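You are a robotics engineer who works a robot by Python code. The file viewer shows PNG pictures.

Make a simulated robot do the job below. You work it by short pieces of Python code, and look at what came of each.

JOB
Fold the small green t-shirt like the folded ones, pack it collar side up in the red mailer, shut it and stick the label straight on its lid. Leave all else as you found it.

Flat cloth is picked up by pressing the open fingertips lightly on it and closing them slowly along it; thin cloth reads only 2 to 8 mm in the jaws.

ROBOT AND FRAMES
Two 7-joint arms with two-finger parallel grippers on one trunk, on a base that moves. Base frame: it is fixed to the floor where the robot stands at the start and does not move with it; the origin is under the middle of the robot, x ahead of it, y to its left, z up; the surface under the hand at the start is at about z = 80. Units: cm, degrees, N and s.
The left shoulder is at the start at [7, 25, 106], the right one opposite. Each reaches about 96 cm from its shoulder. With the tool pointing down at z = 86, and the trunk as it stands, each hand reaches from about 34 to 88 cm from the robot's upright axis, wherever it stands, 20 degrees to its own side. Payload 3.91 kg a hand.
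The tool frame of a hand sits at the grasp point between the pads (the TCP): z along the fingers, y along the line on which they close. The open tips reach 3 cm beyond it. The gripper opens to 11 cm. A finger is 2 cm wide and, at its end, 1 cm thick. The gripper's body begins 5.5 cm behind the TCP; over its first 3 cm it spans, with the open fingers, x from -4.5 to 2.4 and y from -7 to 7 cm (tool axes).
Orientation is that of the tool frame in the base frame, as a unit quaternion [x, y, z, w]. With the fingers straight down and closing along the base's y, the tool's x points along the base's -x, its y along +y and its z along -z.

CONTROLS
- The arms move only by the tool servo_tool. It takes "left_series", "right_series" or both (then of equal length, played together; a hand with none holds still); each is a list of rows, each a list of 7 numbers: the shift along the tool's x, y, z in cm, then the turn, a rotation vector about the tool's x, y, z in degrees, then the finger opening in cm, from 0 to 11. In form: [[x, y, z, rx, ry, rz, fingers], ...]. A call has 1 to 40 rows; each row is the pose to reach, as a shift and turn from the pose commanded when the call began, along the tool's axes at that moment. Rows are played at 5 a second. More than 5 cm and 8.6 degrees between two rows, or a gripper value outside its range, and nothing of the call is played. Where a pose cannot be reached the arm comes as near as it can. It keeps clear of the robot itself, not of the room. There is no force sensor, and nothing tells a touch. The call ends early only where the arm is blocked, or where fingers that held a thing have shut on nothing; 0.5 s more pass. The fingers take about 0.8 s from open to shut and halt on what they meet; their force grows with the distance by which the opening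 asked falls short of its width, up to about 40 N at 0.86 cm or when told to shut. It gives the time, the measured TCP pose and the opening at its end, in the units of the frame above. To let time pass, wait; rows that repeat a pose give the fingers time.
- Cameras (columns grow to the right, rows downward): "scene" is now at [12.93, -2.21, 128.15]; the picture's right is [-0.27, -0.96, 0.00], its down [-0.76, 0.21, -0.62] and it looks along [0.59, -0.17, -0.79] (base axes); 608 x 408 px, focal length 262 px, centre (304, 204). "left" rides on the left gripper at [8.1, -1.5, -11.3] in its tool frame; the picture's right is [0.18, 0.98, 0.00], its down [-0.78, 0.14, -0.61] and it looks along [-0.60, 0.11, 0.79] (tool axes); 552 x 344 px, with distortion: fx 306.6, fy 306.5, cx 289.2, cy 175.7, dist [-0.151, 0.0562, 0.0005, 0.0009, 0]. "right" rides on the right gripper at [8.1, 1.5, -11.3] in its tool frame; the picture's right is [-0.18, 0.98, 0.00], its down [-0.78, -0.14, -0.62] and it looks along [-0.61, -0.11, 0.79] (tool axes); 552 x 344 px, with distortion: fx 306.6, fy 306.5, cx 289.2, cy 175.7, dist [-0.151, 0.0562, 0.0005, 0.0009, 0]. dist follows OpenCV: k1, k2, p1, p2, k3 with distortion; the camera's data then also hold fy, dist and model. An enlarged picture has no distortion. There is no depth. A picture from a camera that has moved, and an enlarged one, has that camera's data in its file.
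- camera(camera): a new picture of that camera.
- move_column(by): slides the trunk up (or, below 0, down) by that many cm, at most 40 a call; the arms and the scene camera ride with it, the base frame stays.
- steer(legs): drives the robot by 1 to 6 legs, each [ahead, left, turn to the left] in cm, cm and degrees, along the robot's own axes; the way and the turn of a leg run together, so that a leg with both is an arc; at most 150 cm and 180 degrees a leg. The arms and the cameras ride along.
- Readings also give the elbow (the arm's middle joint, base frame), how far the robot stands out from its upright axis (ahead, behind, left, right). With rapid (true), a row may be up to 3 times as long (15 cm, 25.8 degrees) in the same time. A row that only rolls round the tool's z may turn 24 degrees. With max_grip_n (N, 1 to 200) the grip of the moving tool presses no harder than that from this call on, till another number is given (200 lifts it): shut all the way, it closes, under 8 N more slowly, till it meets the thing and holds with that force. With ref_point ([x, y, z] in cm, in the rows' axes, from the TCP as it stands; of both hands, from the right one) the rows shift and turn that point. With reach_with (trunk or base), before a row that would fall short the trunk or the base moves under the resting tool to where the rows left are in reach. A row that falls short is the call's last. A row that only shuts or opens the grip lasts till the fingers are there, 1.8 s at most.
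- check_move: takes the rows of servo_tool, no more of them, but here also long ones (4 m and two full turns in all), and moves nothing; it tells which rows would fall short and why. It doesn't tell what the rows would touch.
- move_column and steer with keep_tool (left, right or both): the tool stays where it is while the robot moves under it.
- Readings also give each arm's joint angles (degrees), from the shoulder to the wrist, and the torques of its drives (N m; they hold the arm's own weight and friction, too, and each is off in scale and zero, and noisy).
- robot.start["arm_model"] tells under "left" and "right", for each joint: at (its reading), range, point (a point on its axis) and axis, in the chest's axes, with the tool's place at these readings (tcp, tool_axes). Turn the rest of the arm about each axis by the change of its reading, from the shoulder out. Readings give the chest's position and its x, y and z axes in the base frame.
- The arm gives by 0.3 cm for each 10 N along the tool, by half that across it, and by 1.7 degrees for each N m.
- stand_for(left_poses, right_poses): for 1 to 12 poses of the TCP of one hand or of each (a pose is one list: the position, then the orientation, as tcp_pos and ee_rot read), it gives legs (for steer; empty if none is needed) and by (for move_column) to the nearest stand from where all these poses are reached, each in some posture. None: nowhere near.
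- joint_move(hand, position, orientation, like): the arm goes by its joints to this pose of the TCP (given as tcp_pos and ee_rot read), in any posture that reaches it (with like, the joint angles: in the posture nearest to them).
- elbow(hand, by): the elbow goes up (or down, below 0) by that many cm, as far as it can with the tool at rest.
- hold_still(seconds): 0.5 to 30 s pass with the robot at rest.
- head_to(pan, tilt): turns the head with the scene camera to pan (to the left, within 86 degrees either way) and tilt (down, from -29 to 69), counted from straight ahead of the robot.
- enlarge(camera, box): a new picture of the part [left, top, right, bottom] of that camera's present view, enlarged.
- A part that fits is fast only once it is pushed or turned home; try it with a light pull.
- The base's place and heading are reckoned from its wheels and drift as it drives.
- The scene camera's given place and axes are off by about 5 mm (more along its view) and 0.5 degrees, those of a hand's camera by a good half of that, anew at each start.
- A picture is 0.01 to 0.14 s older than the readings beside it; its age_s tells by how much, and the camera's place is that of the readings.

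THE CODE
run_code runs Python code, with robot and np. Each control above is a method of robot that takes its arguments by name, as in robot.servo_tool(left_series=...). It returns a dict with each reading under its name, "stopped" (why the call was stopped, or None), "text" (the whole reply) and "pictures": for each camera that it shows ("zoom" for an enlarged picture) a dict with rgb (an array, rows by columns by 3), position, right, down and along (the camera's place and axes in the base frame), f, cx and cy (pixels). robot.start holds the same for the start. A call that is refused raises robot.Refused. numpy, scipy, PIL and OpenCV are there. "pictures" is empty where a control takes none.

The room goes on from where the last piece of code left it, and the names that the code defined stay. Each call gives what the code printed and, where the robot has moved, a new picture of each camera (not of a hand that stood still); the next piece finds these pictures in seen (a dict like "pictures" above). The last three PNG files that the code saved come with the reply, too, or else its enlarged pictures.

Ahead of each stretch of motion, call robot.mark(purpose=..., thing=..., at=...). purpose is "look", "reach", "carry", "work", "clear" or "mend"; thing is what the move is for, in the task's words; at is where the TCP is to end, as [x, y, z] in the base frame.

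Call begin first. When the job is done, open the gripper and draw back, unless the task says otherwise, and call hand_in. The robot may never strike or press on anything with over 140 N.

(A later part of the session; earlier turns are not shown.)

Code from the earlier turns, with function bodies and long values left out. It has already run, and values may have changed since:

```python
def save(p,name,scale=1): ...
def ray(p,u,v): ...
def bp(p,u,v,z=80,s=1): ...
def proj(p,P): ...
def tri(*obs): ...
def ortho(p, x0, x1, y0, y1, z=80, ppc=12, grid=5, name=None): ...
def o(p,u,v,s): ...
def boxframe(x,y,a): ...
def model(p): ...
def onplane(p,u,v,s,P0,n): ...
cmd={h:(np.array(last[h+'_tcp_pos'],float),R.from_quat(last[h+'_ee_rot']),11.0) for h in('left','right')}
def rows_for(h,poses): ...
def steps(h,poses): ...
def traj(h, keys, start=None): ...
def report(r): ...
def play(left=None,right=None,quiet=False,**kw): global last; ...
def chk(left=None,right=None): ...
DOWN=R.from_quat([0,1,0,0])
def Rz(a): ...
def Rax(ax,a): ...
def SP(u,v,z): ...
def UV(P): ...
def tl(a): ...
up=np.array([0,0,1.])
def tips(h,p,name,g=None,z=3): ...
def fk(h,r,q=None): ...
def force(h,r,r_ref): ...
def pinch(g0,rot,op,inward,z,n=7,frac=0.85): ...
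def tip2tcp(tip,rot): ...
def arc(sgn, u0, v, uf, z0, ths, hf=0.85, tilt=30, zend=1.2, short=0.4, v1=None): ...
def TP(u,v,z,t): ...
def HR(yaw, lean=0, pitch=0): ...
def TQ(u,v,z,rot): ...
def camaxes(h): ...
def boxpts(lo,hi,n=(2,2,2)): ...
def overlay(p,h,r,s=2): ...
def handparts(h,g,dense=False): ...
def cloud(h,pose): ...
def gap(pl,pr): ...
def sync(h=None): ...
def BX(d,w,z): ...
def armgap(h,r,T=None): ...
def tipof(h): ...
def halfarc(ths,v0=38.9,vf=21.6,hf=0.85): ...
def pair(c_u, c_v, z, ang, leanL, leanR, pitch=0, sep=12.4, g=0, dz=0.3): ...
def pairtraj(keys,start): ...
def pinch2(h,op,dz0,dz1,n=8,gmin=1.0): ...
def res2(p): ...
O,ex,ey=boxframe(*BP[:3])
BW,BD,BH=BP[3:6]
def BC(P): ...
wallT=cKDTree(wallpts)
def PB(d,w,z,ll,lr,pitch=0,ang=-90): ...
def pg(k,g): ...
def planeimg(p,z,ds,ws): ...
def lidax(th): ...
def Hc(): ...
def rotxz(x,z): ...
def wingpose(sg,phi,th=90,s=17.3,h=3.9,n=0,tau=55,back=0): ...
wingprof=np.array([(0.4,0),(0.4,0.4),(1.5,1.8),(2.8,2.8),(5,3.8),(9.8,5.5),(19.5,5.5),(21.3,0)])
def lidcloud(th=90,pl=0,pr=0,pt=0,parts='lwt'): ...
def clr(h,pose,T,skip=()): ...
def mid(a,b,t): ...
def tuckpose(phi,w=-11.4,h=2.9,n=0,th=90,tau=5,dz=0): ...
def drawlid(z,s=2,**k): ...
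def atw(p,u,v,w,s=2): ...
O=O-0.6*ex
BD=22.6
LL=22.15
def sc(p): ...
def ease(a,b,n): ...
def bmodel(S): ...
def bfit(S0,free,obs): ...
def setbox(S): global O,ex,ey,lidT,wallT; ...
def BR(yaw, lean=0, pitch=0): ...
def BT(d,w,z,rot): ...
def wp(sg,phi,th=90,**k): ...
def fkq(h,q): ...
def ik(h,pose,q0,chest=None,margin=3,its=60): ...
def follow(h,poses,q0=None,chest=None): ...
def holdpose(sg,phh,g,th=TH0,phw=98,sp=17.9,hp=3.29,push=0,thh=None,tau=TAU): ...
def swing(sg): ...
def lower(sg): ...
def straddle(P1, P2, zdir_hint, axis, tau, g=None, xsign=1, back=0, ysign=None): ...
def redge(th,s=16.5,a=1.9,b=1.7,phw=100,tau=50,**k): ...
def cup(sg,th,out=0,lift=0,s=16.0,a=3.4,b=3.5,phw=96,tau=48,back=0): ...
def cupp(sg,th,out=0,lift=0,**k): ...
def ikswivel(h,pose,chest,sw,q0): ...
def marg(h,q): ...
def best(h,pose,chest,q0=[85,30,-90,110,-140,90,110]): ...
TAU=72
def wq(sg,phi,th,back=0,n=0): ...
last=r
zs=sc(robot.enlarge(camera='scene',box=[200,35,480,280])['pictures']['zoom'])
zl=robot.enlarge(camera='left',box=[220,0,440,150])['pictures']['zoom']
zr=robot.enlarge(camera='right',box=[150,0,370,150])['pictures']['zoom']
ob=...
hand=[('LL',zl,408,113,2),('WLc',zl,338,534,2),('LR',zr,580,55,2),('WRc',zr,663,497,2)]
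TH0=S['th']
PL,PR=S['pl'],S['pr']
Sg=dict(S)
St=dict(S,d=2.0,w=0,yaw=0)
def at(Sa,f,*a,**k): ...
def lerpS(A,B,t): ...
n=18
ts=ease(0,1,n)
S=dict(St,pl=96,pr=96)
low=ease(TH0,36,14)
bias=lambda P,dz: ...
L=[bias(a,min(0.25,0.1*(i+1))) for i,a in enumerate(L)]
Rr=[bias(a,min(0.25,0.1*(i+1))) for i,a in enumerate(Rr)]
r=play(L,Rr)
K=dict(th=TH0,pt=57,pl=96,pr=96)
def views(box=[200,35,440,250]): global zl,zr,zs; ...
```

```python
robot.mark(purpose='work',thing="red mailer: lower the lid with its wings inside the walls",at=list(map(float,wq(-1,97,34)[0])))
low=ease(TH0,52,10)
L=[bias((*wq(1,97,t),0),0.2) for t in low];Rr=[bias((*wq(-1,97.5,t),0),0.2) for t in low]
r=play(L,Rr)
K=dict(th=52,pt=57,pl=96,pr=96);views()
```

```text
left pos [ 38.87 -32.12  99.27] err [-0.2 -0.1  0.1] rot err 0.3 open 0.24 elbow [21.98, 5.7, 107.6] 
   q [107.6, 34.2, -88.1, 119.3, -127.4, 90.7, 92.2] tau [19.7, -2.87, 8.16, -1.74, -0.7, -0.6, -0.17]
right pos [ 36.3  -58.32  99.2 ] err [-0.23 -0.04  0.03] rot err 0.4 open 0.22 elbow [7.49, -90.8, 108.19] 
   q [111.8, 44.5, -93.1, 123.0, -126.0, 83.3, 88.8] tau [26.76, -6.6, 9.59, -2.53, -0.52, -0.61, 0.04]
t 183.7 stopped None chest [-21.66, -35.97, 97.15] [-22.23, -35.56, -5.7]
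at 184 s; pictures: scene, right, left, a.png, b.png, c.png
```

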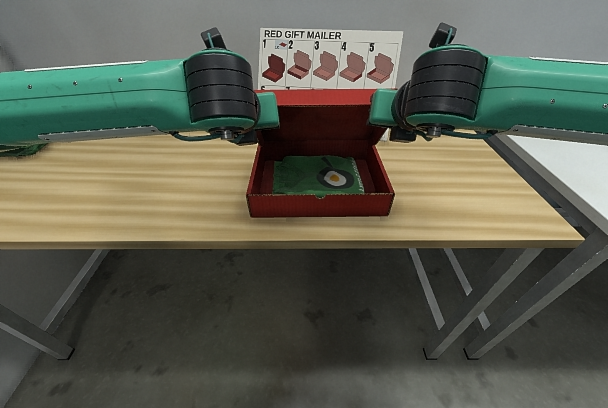

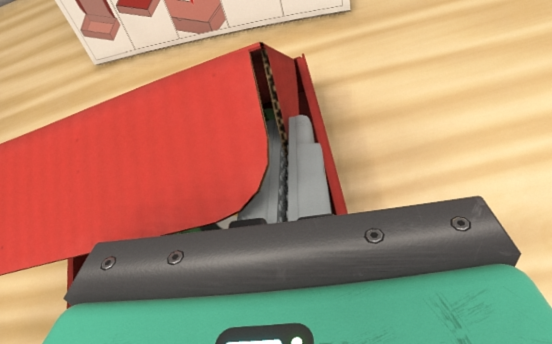

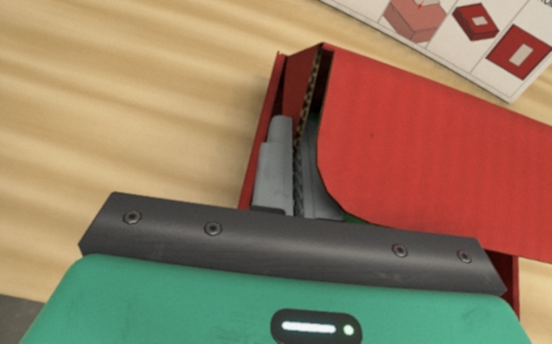

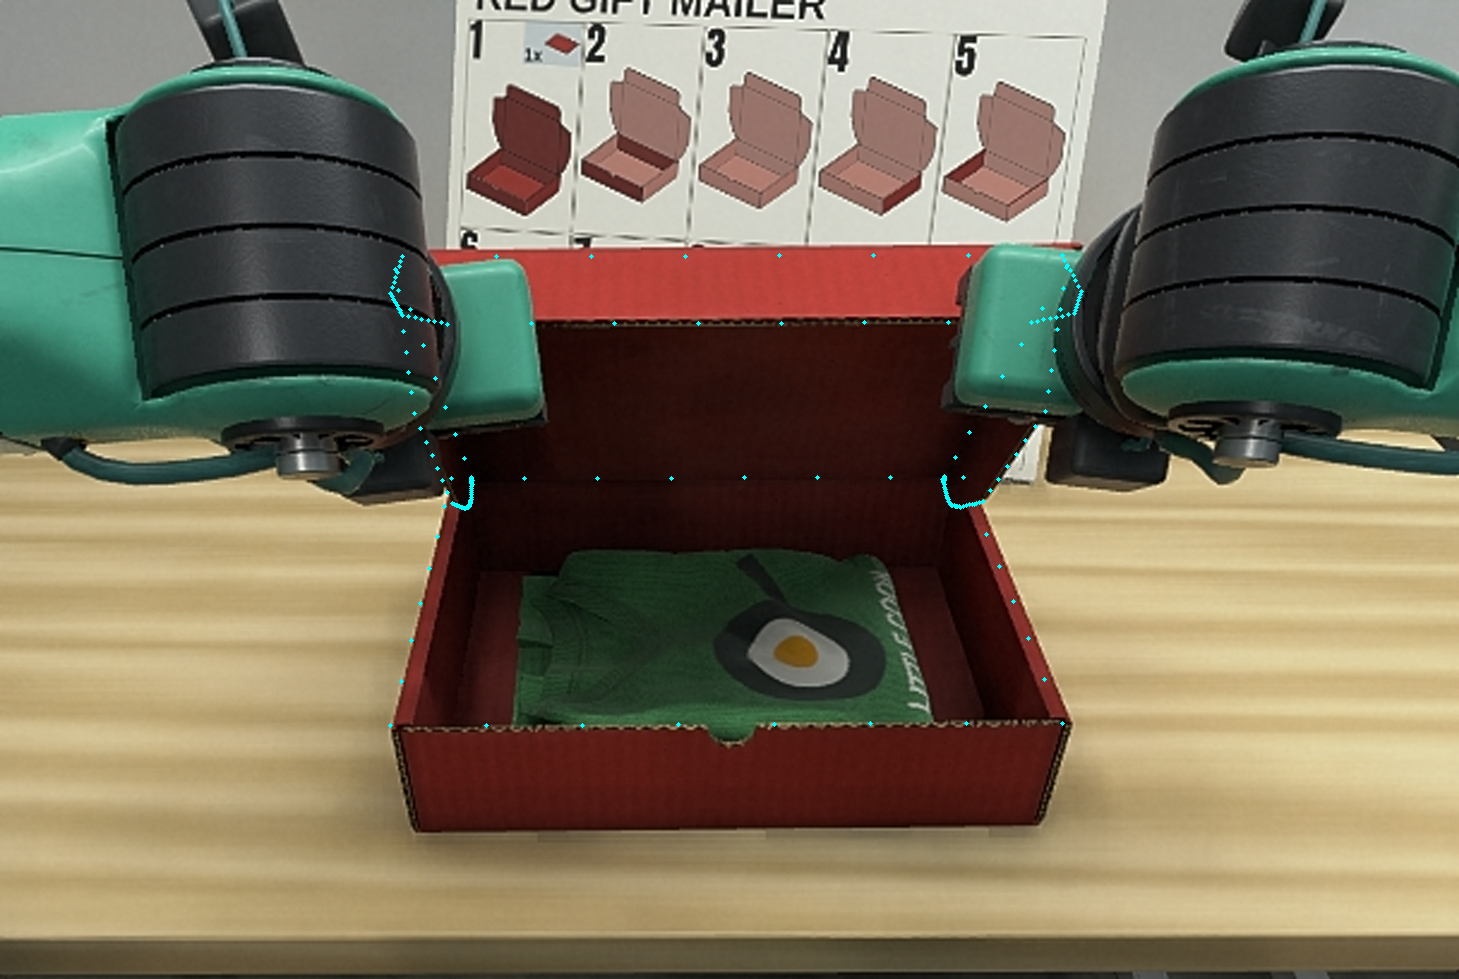

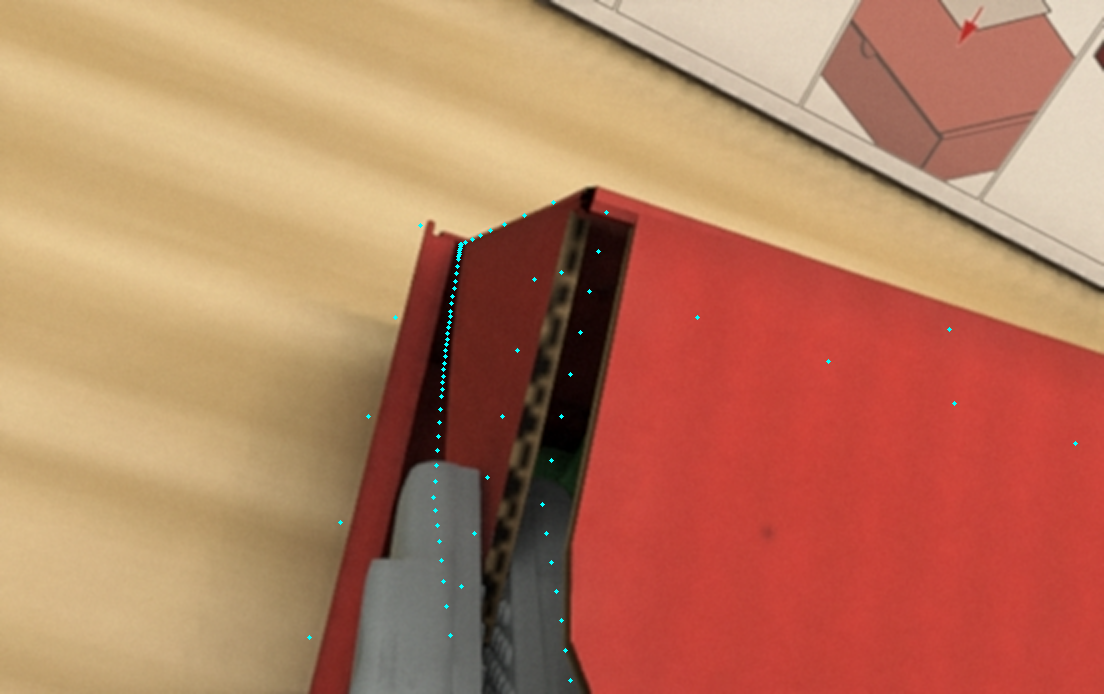

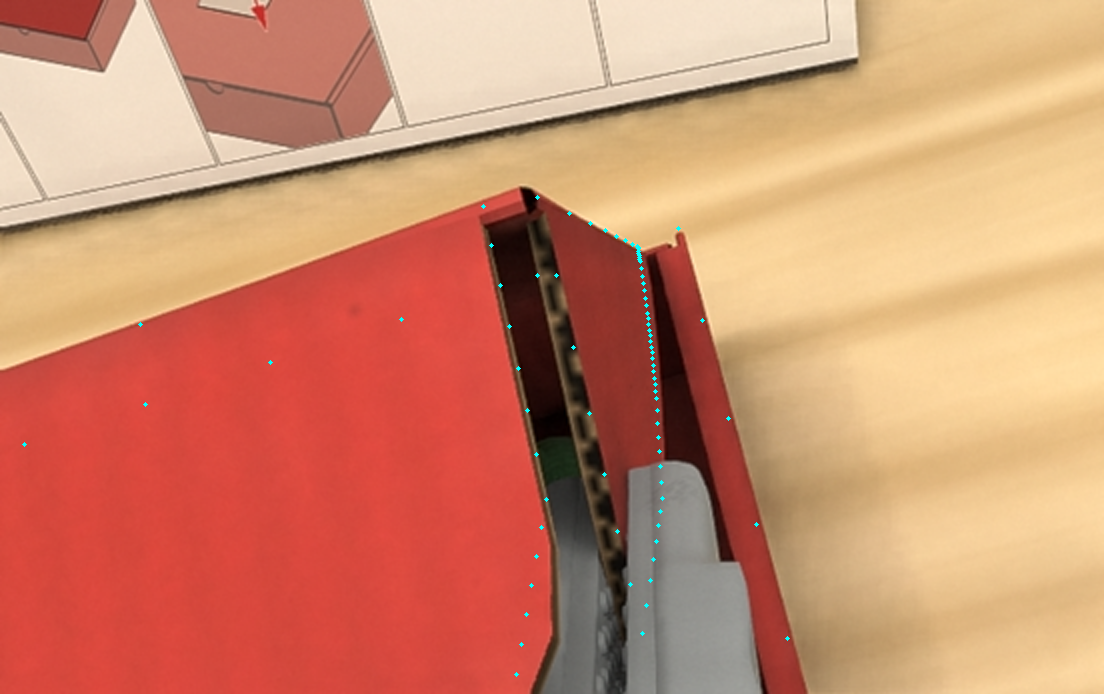

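```python
for te in(34,31,28,25):
    low=ease(52,te,7)
    L=[bias((*wq(1,96,t),0),0.1) for t in low];Rr=[bias((*wq(-1,96,t),0),0.1) for t in low]
    print(te,clr('left',L[-1],wallT))
    chk(L+[(*wq(1,94,te,back=b),1.2) for b in(2,4,6)],Rr+[(*wq(-1,94,te,back=b),1.2) for b in(2,4,6)])
```

```text
34 (5.2, 'f2')
every row is in reach
31 (4.29, 'f2')
right hand would fall short: row 10 (row 10: joint 4, 5 at its end (1 is at the shoulder); short by 1.1 cm and 0.0 degrees; the last pose is in reach with the trunk moved by -10.0 cm; with reach_with the robot looks for a place from which the rows are in reach)
28 (3.38, 'f2')
right hand would fall short: row 10 (row 10: joint 4, 5 at its end (1 is at the shoulder); short by 1.6 cm and 0.0 degrees; the last pose is in reach with the trunk moved by 10.0 cm; with reach_with the robot looks for a place from which the rows are in reach)
25 (2.45, 'f2')
right hand would fall short: row 7, 8, 9, 10 (row 7: joint 3, 5 at its end (1 is at the shoulder); short by 0.6 cm and 2.0 degrees; the last pose is in reach with the trunk moved by 10.0 cm; with reach_with the robot looks for a place from which the rows are in reach)
at 184 s; pictures: scene
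```

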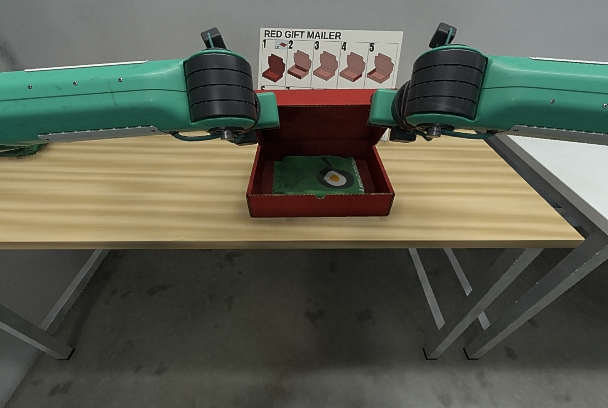

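```python
low=ease(52,30,8)
L=[bias((*wq(1,97-3*(52-t)/22,t),0),0.1) for t in low];Rr=[bias((*wq(-1,97.5-3*(52-t)/22,t),0),0.1) for t in low]
r=play(L,Rr)
K=dict(th=30,pt=57,pl=93,pr=93);views([220,100,420,240])
```

```text
left pos [ 35.28 -31.49  92.06] err [-0.24 -0.08  0.15] rot err 0.7 open 0.24 elbow [23.01, 5.3, 104.09] 
   q [102.5, 33.6, -104.5, 133.1, -163.6, 97.0, 107.9] tau [18.12, -3.01, 6.89, 0.88, -1.09, -0.54, -0.09]
right pos [ 32.75 -58.14  91.94] err [-0.18  0.07  0.03] rot err 0.7 open 0.22 elbow [7.79, -88.7, 112.08] 
   q [120.3, 40.1, -125.5, 137.1, -164.5, 84.4, 120.0] tau [23.28, -6.32, 6.57, -1.27, -0.36, -0.07, 0.05]
t 186.0 stopped None chest [-21.7, -35.95, 97.12] [-22.23, -35.55, -5.6]
at 186 s; pictures: scene, right, left, a.png, b.png, c.png
```

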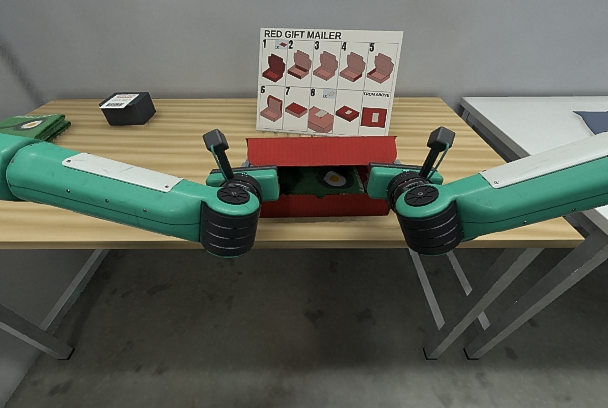

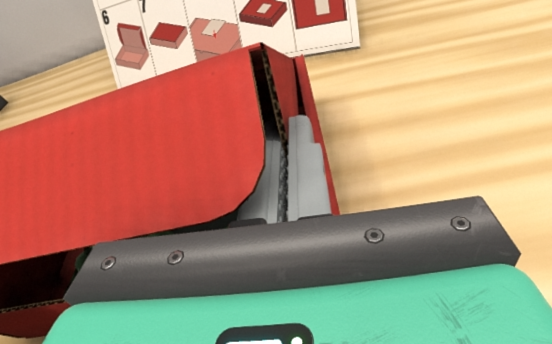

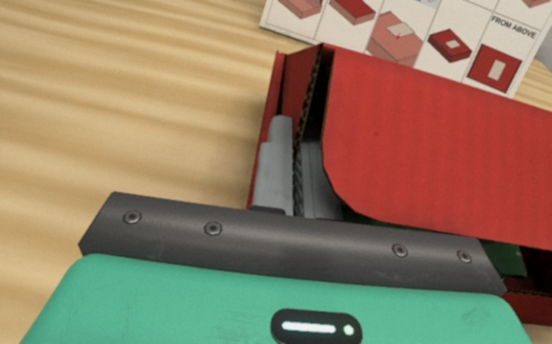

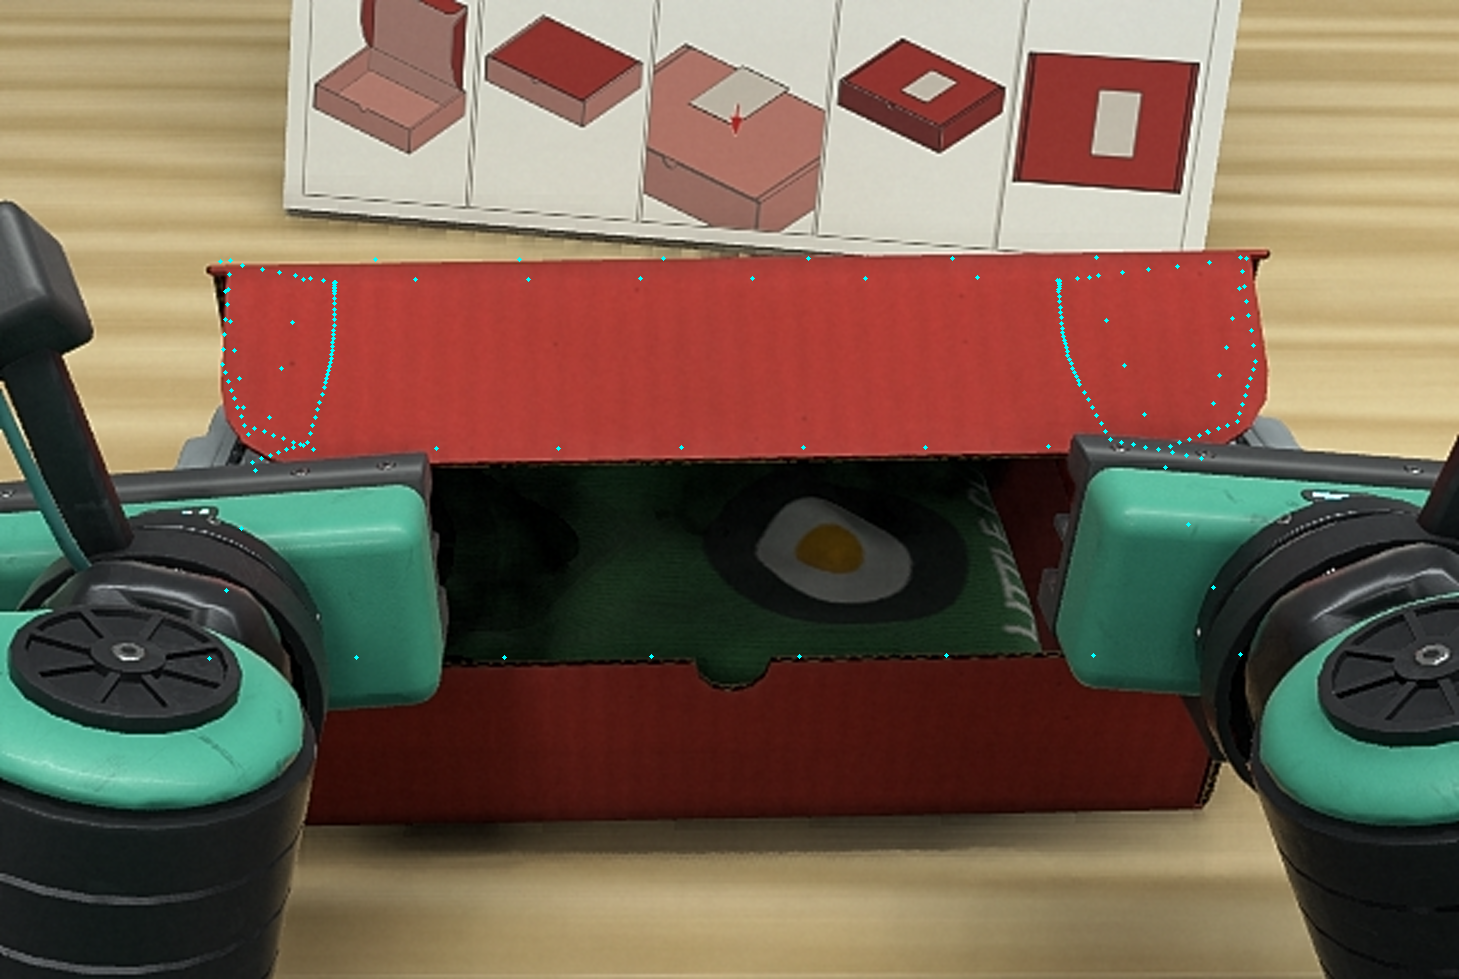

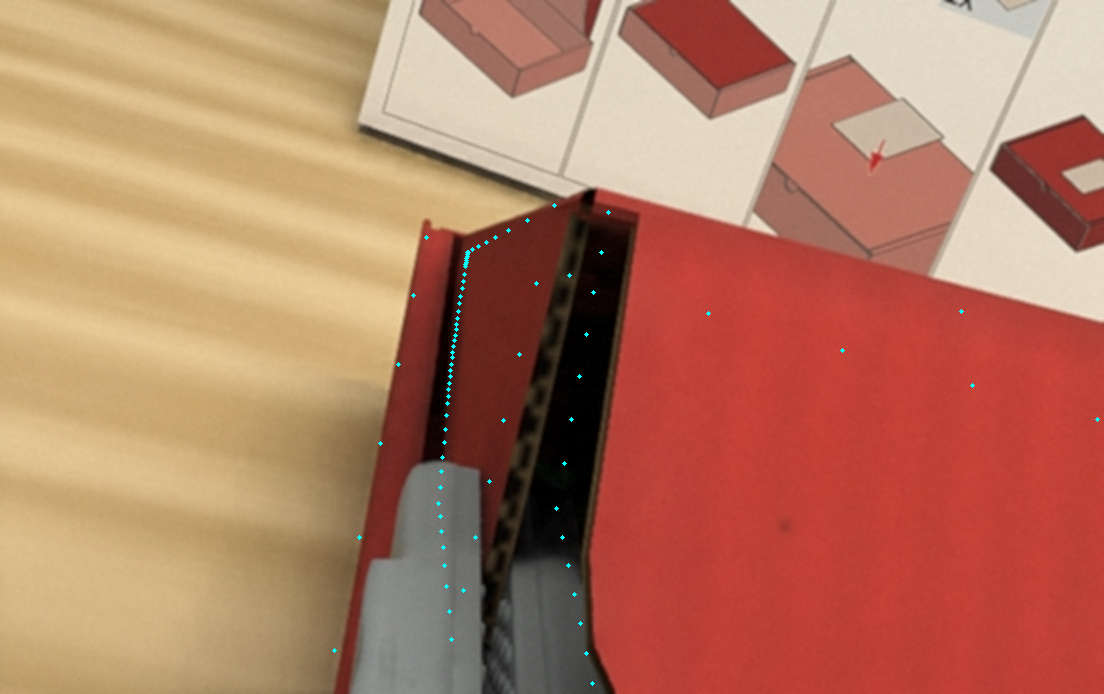

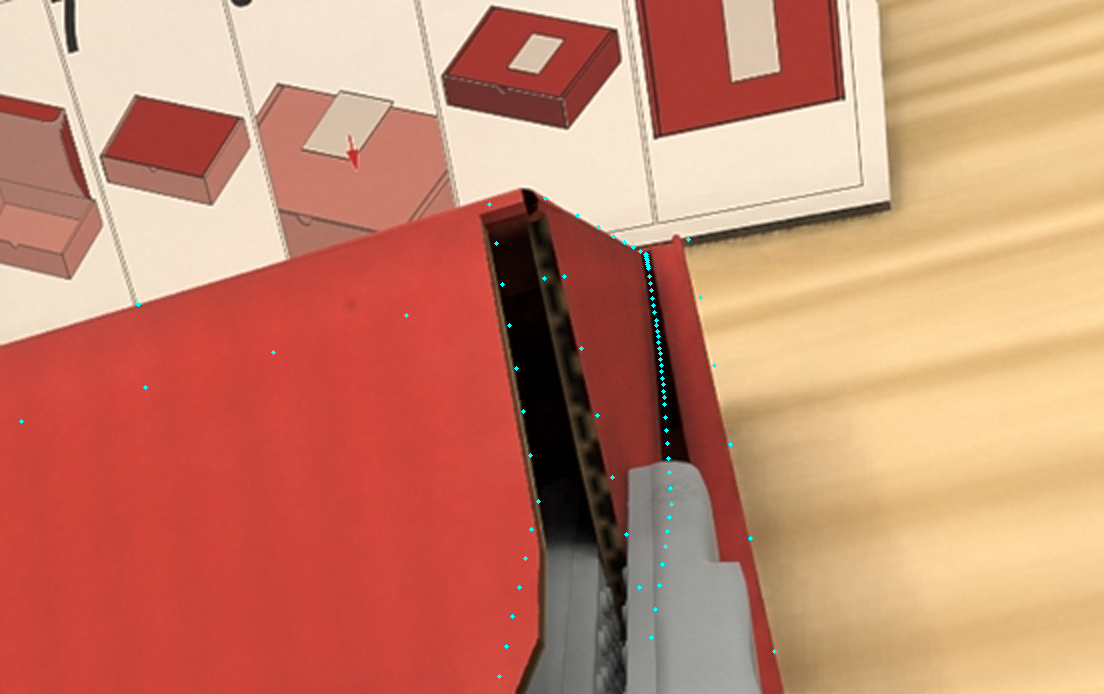

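```python
r=robot.camera(camera='scene');print({k:r[k] for k in('time','left_tcp_pos','right_tcp_pos','left_opening','right_opening') if k in r});print(cmd['left'][0],cmd['right'][0],S)
ob=[('FRb',zs,1200,806,2.4),('LL',zs,207,268,2.4),('LR',zs,1270,252,2.4),('T',zs,500,463,2.4),('T',zs,1000,457,2.4)]
hand=[('LL',zl,588,199,2),('LR',zr,527,200,2),('BLt',zl,425,221,2),('BRt',zr,680,236,2)]
Sf=bfit(dict(S,th=30,pt=57),['d','w','yaw','th','pt'],ob+hand*2)
print('front wall top',BC(bp(zs,500,665,86.24,2.4)),BC(bp(zs,1000,655,86.24,2.4)),'bottom',BC(bp(zs,500,821,80,2.4)),BC(bp(zs,1150,808,80,2.4)))
def front(th,pt,a=2.6,b=3.5,w=0.0,tau=28,**k):
    es,ei=lidax(th);p=np.radians(pt);eh=es*np.cos(p)+ei*np.sin(p);en=es*np.sin(p)-ei*np.cos(p);C=Hc()+es*LL+ey*w
    return straddle(C-es*a-ei*0.14,C+eh*b+en*0.14,ei-es*0.5,ey,tau,xsign=-1 if False else 1,**k)
for t,p in((30,57),(24,80),(17,107),(10,105)):
    P=front(t,p);print(t,p,'z',BC(O+P[1].apply([0,0,1]))-[0,0,80],'x',BC(O+P[1].apply([1,0,0]))-[0,0,80],round(P[2],2),clr('left',P,wallT))
```

```text
{}
[ 35.52 -31.41  91.91] [ 32.93 -58.21  91.91] {'d': 2.0, 'w': 0, 'yaw': 0, 'z': 0, 'tilt': 0, 'th': np.float64(86.06284124470723), 'pl': 96, 'pr': 96, 'pt': np.float64(55.106049574314554)}
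{'d': 2.19, 'w': -0.04, 'yaw': 0.29, 'z': 0.0, 'tilt': 0.0, 'th': 29.77, 'pl': 96.0, 'pr': 96.0, 'pt': 63.31} 
 [-0.16 -0.18  0.08 -0.18 -0.27  0.11 -0.04  0.04 -0.41  0.02  0.28 -0.17 -0.02  0.42  0.15 -0.02 -0.41  0.02  0.28 -0.17 -0.02  0.42  0.15 -0.02]
front wall top [-0.34  6.58 86.24] [ 0.03 -8.05 86.24] bottom [-0.52  6.85 80.  ] [ -0.06 -13.64  80.  ]
30 57 z [ 0.05 -0.47 -0.88] x [ 0.02  0.88 -0.47] 5.51 (9.41, 'f2')
24 80 z [ 0.34 -0.47 -0.81] x [ 0.18  0.88 -0.43] 4.89 (5.63, 'f2')
17 107 z [ 0.65 -0.47 -0.6 ] x [ 0.34  0.88 -0.32] 3.92 (2.03, 'f2')
10 105 z [ 0.7  -0.47 -0.53] x [ 0.37  0.88 -0.28] 4.0 (0.15, 'f2')
at 186 s; pictures: none, as the robot has not moved
```

```python
import inspect
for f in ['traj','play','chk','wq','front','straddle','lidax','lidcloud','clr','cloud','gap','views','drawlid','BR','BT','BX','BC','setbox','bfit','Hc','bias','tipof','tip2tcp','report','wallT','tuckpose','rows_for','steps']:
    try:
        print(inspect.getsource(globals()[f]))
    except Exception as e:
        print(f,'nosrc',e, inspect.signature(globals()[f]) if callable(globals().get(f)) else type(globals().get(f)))
for h in cmd: print(h,cmd[h][0],cmd[h][1].as_quat(),cmd[h][2])
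a=robot.camera(camera='scene');b=robot.camera(camera='left');c=robot.camera(camera='right')
save(a['pictures']['scene'],'a.png',2);save(b['pictures']['left'],'b.png',2);save(c['pictures']['right'],'c.png',2)
print(a['text'])
```

```text
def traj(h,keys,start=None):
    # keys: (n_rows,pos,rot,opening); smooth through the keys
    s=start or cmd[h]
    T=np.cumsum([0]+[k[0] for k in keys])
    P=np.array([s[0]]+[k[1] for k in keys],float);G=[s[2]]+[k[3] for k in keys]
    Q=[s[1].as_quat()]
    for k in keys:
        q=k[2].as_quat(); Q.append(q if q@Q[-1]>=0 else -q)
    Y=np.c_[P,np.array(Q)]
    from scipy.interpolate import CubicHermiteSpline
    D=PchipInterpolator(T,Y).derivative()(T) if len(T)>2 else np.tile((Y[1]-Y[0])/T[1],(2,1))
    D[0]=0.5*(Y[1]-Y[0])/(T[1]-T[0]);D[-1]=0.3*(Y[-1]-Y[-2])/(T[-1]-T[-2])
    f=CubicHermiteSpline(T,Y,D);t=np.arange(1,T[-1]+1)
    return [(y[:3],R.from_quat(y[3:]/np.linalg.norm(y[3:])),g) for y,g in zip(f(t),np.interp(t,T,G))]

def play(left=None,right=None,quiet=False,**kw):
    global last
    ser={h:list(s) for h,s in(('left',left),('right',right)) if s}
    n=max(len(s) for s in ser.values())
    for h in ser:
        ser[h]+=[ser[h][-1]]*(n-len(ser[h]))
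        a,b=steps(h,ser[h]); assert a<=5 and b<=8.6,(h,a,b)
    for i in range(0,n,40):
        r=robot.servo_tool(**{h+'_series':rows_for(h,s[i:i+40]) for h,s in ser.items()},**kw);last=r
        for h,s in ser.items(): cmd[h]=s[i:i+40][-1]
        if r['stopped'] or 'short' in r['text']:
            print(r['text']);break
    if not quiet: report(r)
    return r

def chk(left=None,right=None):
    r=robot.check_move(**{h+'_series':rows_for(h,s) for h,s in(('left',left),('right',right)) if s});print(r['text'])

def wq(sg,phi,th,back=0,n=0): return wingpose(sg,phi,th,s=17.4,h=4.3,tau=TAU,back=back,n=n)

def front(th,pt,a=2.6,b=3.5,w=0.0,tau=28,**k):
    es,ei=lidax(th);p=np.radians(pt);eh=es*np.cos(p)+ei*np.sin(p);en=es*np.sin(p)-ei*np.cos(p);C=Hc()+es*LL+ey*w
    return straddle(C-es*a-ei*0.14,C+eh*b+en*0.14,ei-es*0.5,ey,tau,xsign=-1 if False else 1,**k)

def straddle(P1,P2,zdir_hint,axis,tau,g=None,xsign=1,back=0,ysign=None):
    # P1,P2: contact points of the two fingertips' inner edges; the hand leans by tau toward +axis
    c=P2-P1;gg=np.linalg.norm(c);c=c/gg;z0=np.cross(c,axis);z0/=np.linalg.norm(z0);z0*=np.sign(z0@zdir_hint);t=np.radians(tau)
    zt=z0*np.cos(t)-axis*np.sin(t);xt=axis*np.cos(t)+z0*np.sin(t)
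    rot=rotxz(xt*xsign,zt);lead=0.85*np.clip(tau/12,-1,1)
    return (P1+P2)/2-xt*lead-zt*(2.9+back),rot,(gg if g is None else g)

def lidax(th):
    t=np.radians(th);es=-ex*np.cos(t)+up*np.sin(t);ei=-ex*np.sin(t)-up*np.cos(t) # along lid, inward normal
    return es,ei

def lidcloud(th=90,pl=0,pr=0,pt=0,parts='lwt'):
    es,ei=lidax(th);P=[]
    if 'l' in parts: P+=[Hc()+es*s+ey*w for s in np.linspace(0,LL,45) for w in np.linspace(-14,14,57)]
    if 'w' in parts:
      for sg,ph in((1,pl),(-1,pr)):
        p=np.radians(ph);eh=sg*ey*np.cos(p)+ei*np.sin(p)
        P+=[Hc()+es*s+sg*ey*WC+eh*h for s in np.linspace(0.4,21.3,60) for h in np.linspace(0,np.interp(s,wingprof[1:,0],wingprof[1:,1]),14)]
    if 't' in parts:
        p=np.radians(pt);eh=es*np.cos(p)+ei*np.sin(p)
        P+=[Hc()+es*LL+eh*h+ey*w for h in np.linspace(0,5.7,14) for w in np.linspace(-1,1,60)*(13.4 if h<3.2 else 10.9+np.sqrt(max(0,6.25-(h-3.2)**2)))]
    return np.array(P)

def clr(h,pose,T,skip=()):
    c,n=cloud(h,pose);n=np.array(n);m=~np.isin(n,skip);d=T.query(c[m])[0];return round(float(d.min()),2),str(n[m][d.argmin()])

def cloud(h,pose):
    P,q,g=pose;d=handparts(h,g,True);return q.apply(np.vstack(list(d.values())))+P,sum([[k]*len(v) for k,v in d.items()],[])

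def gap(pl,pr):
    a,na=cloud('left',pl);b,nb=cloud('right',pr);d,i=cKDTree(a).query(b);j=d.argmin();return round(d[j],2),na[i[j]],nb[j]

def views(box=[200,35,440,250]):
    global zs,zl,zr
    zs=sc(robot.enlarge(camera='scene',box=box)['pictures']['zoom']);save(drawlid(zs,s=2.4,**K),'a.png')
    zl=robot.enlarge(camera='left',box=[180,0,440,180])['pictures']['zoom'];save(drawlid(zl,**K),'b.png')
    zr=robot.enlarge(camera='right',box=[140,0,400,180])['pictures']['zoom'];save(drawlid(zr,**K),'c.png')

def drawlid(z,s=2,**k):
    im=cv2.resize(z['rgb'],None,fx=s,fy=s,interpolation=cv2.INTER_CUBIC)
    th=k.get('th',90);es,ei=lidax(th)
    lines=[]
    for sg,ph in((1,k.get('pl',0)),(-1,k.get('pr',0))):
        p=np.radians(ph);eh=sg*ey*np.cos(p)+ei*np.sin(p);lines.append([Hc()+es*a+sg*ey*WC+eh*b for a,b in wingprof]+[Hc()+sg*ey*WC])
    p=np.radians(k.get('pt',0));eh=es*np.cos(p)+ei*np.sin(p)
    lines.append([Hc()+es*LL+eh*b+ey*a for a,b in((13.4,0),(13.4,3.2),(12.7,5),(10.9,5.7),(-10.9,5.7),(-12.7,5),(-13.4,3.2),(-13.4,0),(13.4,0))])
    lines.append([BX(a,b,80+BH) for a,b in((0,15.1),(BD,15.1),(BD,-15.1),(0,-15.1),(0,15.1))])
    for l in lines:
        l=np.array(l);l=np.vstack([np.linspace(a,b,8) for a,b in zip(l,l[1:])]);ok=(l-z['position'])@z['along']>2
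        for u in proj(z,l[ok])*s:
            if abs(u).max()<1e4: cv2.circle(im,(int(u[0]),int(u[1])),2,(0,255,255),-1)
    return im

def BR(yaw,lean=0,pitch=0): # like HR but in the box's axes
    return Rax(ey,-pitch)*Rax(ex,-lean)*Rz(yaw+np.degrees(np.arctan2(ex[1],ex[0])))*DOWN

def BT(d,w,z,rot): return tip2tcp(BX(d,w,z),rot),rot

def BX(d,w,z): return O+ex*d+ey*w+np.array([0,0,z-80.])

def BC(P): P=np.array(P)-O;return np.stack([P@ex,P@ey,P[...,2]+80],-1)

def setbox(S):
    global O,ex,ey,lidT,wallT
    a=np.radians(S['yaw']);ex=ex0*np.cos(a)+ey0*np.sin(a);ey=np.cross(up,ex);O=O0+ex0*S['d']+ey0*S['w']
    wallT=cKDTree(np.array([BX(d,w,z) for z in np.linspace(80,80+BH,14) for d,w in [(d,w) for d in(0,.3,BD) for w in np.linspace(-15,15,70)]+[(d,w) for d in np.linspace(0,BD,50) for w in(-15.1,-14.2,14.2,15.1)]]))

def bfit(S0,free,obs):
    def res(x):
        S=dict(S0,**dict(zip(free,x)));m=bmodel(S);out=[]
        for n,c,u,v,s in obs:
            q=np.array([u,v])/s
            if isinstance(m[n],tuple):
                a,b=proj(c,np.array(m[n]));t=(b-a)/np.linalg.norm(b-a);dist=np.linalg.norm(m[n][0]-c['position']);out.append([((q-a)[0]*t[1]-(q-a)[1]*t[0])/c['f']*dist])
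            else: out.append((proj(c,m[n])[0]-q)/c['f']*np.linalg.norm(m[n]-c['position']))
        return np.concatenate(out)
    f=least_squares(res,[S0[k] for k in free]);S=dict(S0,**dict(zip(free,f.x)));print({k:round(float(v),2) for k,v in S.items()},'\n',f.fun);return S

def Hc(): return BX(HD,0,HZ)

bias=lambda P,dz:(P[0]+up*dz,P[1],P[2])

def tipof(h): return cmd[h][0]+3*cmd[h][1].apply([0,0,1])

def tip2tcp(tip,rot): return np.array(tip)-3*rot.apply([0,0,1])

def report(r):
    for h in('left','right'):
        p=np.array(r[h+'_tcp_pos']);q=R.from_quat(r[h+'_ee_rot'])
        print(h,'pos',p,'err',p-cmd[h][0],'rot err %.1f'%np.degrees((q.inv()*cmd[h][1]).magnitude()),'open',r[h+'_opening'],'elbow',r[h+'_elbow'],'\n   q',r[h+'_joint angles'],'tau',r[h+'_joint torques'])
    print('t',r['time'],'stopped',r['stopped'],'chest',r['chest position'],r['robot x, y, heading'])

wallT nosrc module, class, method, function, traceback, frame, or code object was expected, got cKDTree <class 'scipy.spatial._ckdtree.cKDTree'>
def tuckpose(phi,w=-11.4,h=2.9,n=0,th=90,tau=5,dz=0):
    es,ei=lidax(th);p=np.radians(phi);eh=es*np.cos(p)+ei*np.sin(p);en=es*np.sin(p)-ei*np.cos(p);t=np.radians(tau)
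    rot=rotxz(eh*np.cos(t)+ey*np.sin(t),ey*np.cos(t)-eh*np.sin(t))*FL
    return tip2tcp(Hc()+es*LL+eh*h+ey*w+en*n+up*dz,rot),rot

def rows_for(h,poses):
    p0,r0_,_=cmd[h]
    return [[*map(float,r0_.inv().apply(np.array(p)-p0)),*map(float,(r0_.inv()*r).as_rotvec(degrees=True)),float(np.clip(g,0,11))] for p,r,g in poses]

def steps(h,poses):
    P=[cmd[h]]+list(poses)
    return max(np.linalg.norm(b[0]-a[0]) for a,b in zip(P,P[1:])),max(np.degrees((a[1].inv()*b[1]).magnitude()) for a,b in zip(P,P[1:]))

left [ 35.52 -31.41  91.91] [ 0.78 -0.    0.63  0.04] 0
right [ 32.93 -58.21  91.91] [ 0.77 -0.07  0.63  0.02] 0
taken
at 186 s; pictures: a.png, b.png, c.png
```

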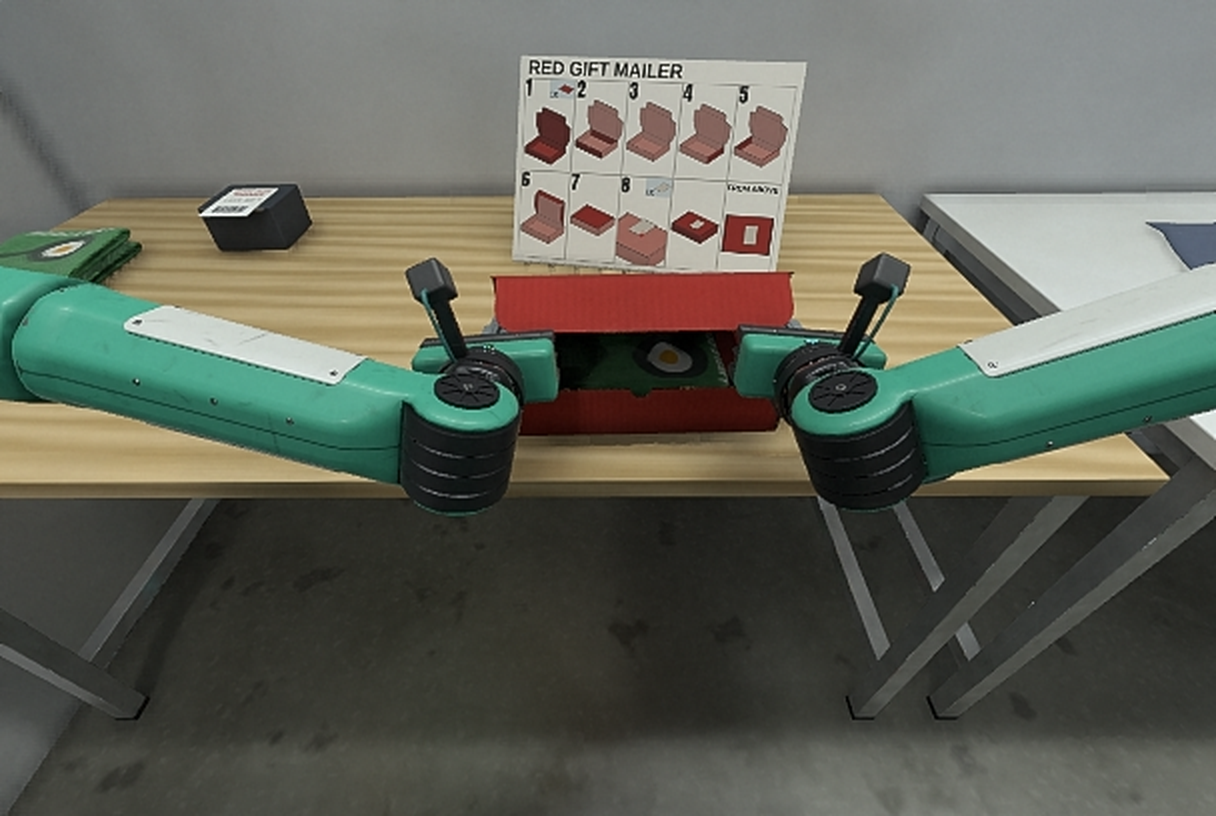

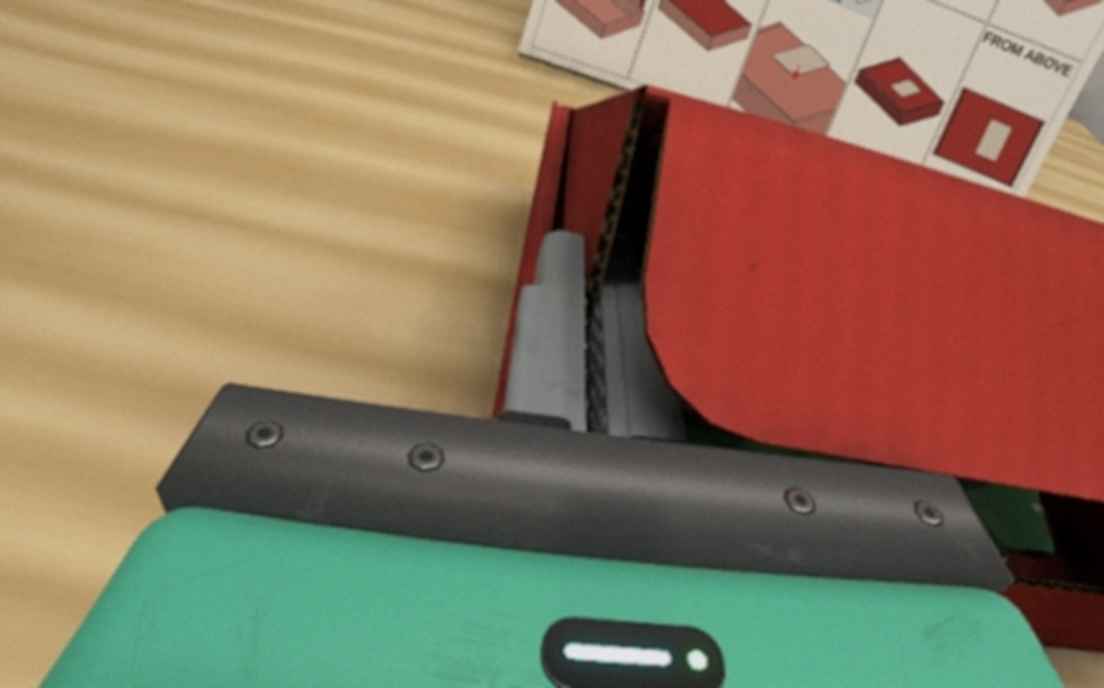

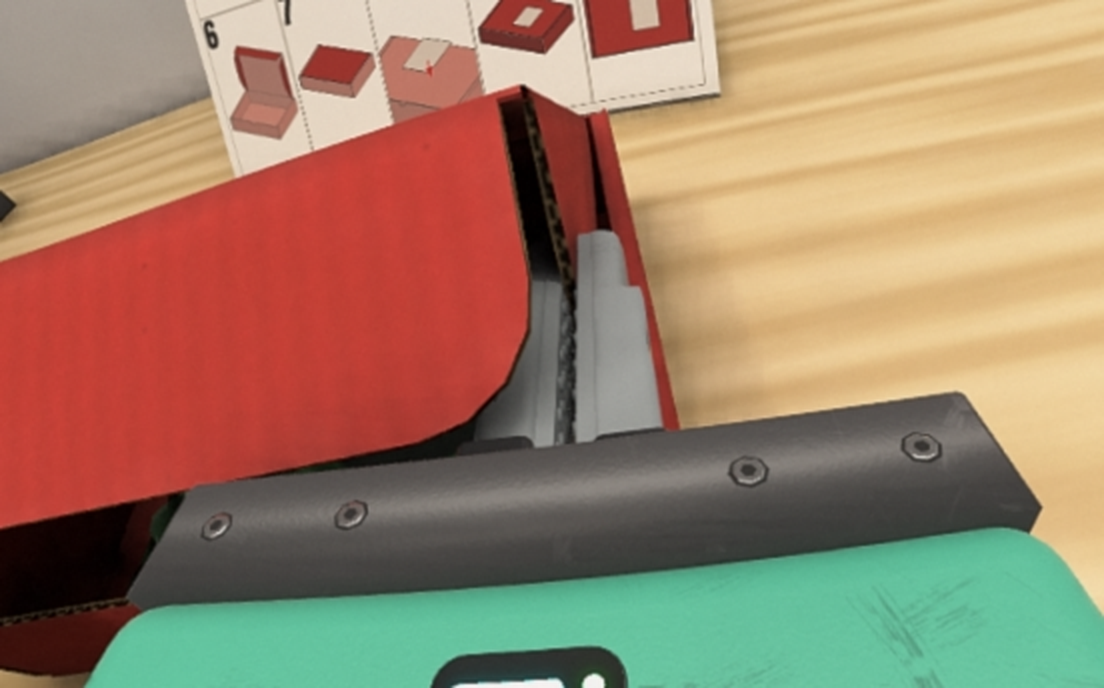

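```python
print(wingprof,TAU,K,O,ex,ey,BD,BH)
report(last)
```

```text
[[ 0.4  0. ]
 [ 0.4  0.4]
 [ 1.5  1.8]
 [ 2.8  2.8]
 [ 5.   3.8]
 [ 9.8  5.5]
 [19.5  5.5]
 [21.3  0. ]] 72 {'th': 30, 'pt': 57, 'pl': 93, 'pr': 93} [ 31.93 -44.61  80.  ] [ 1.  -0.1  0. ] [ 0.1  1.  -0. ] 22.6 6.244235768633586
left pos [ 35.28 -31.49  92.06] err [-0.24 -0.08  0.15] rot err 0.7 open 0.24 elbow [23.01, 5.3, 104.09] 
   q [102.5, 33.6, -104.5, 133.1, -163.6, 97.0, 107.9] tau [18.12, -3.01, 6.89, 0.88, -1.09, -0.54, -0.09]
right pos [ 32.75 -58.14  91.94] err [-0.18  0.07  0.03] rot err 0.7 open 0.22 elbow [7.79, -88.7, 112.08] 
   q [120.3, 40.1, -125.5, 137.1, -164.5, 84.4, 120.0] tau [23.28, -6.32, 6.57, -1.27, -0.36, -0.07, 0.05]
t 186.0 stopped None chest [-21.7, -35.95, 97.12] [-22.23, -35.55, -5.6]
at 186 s; pictures: none, as the robot has not moved
```

```python
print(DOWN.as_quat())
def front(th,pt,a=2.6,b=3.5,w=0.0,tau=28,**k):
    es,ei=lidax(th);p=np.radians(pt);eh=es*np.cos(p)+ei*np.sin(p);en=es*np.sin(p)-ei*np.cos(p);C=Hc()+es*LL+ey*w
    return straddle(C-es*a-ei*0.14,C+eh*b+en*0.14,ei-es*0.5,ey,tau,xsign=-1,**k)
chest=(np.array(last['chest position']),np.array(last['chest axes']).T)
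for tau in (0,10,20,28,40):
    print('tau',tau)
    for th,pt in((30,58),(22,85),(17,107),(11,105)):
        P=front(th,pt,tau=tau);print('  ',th,pt,BC(P[0]).round(1),round(P[2],2),best('left',P,chest))
```

```text
[0. 1. 0. 0.]
tau 0
   30 58 [ 2.7 -0.  98.8] 5.49 (31, 30, 6, array([ 125.,   10., -107.,   83.,  -58.,   84.,  -23.]))
   22 85 [ 0.9 -0.  95.1] 4.73 (36, 30, 2, array([ 124.,   13., -105.,  103.,  -87.,   75.,   -1.]))
   17 107 [ 0.3  0.  92.6] 3.92 (30, 30, 4, array([ 121.,   12., -107.,  114., -113.,   79.,   17.]))
   11 105 [-0.2 -0.  90.3] 4.0 (26, 20, 6, array([ 111.,   13., -101.,  118., -125.,   89.,   18.]))
tau 10
   30 58 [ 2.7 -0.2 98.9] 5.49 (37, 30, 2, array([ 126.,   14., -108.,   87.,  -54.,   74.,  -25.]))
   22 85 [ 0.9 -0.2 95.2] 4.73 (37, 20, 4, array([118.,  19., -98., 107., -92.,  72.,  -2.]))
   17 107 [ 0.3 -0.2 92.6] 3.92 (26, 10, 4, array([ 105.,   20.,  -92.,  118., -124.,   83.,    8.]))
   11 105 [-0.3 -0.2 90.3] 4.0 (23, 0, 4, array([  94.,   19.,  -86.,  121., -137.,   92.,    5.]))
tau 20
   30 58 [ 2.7  0.2 98.9] 5.49 (43, 20, 2, array([ 120.,   20., -101.,   90.,  -57.,   70.,  -24.]))
   22 85 [ 0.9  0.2 95.2] 4.73 (34, 0, 4, array([ 101.,   24.,  -81.,  110., -101.,   77.,   -6.]))
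   17 107 [ 0.3  0.2 92.7] 3.92 (23, -20, 4, array([  79.,   21.,  -66.,  121., -136.,   91.,  -11.]))
   11 105 [-0.3  0.2 90.4] 4.0 (20, -20, 5, array([  76.,   21.,  -68.,  124., -144.,   90.,  -11.]))
tau 28
   30 58 [ 2.7  0.6 98.9] 5.49 (47, 10, 6, array([113.,  25., -93.,  93., -62.,  68., -23.]))
   22 85 [ 0.9  0.6 95.2] 4.73 (32, -10, 4, array([  92.,   27.,  -72.,  112., -104.,   76.,  -11.]))
   17 107 [ 0.3  0.6 92.6] 3.92 (22, -40, 6, array([  63.,   16.,  -49.,  122., -141.,   93.,  -26.]))
   11 105 [-0.3  0.6 90.3] 4.0 (19, -30, 4, array([  66.,   22.,  -59.,  125., -145.,   85.,  -20.]))
tau 40
   30 58 [ 2.7  1.2 98.7] 5.49 (47, 0, 4, array([104.,  30., -84.,  97., -65.,  62., -24.]))
   22 85 [ 1.   1.2 95. ] 4.73 (30, -30, 4, array([  74.,   25.,  -53.,  114., -109.,   78.,  -21.]))
   17 107 [ 0.4  1.2 92.5] 3.92 (21, -40, 4, array([  60.,   22.,  -47.,  123., -133.,   79.,  -31.]))
   11 105 [-0.1  1.2 90.2] 4.0 (19, -40, 4, array([  55.,   23.,  -48.,  125., -140.,   75.,  -33.]))
at 186 s; pictures: none, as the robot has not moved
```

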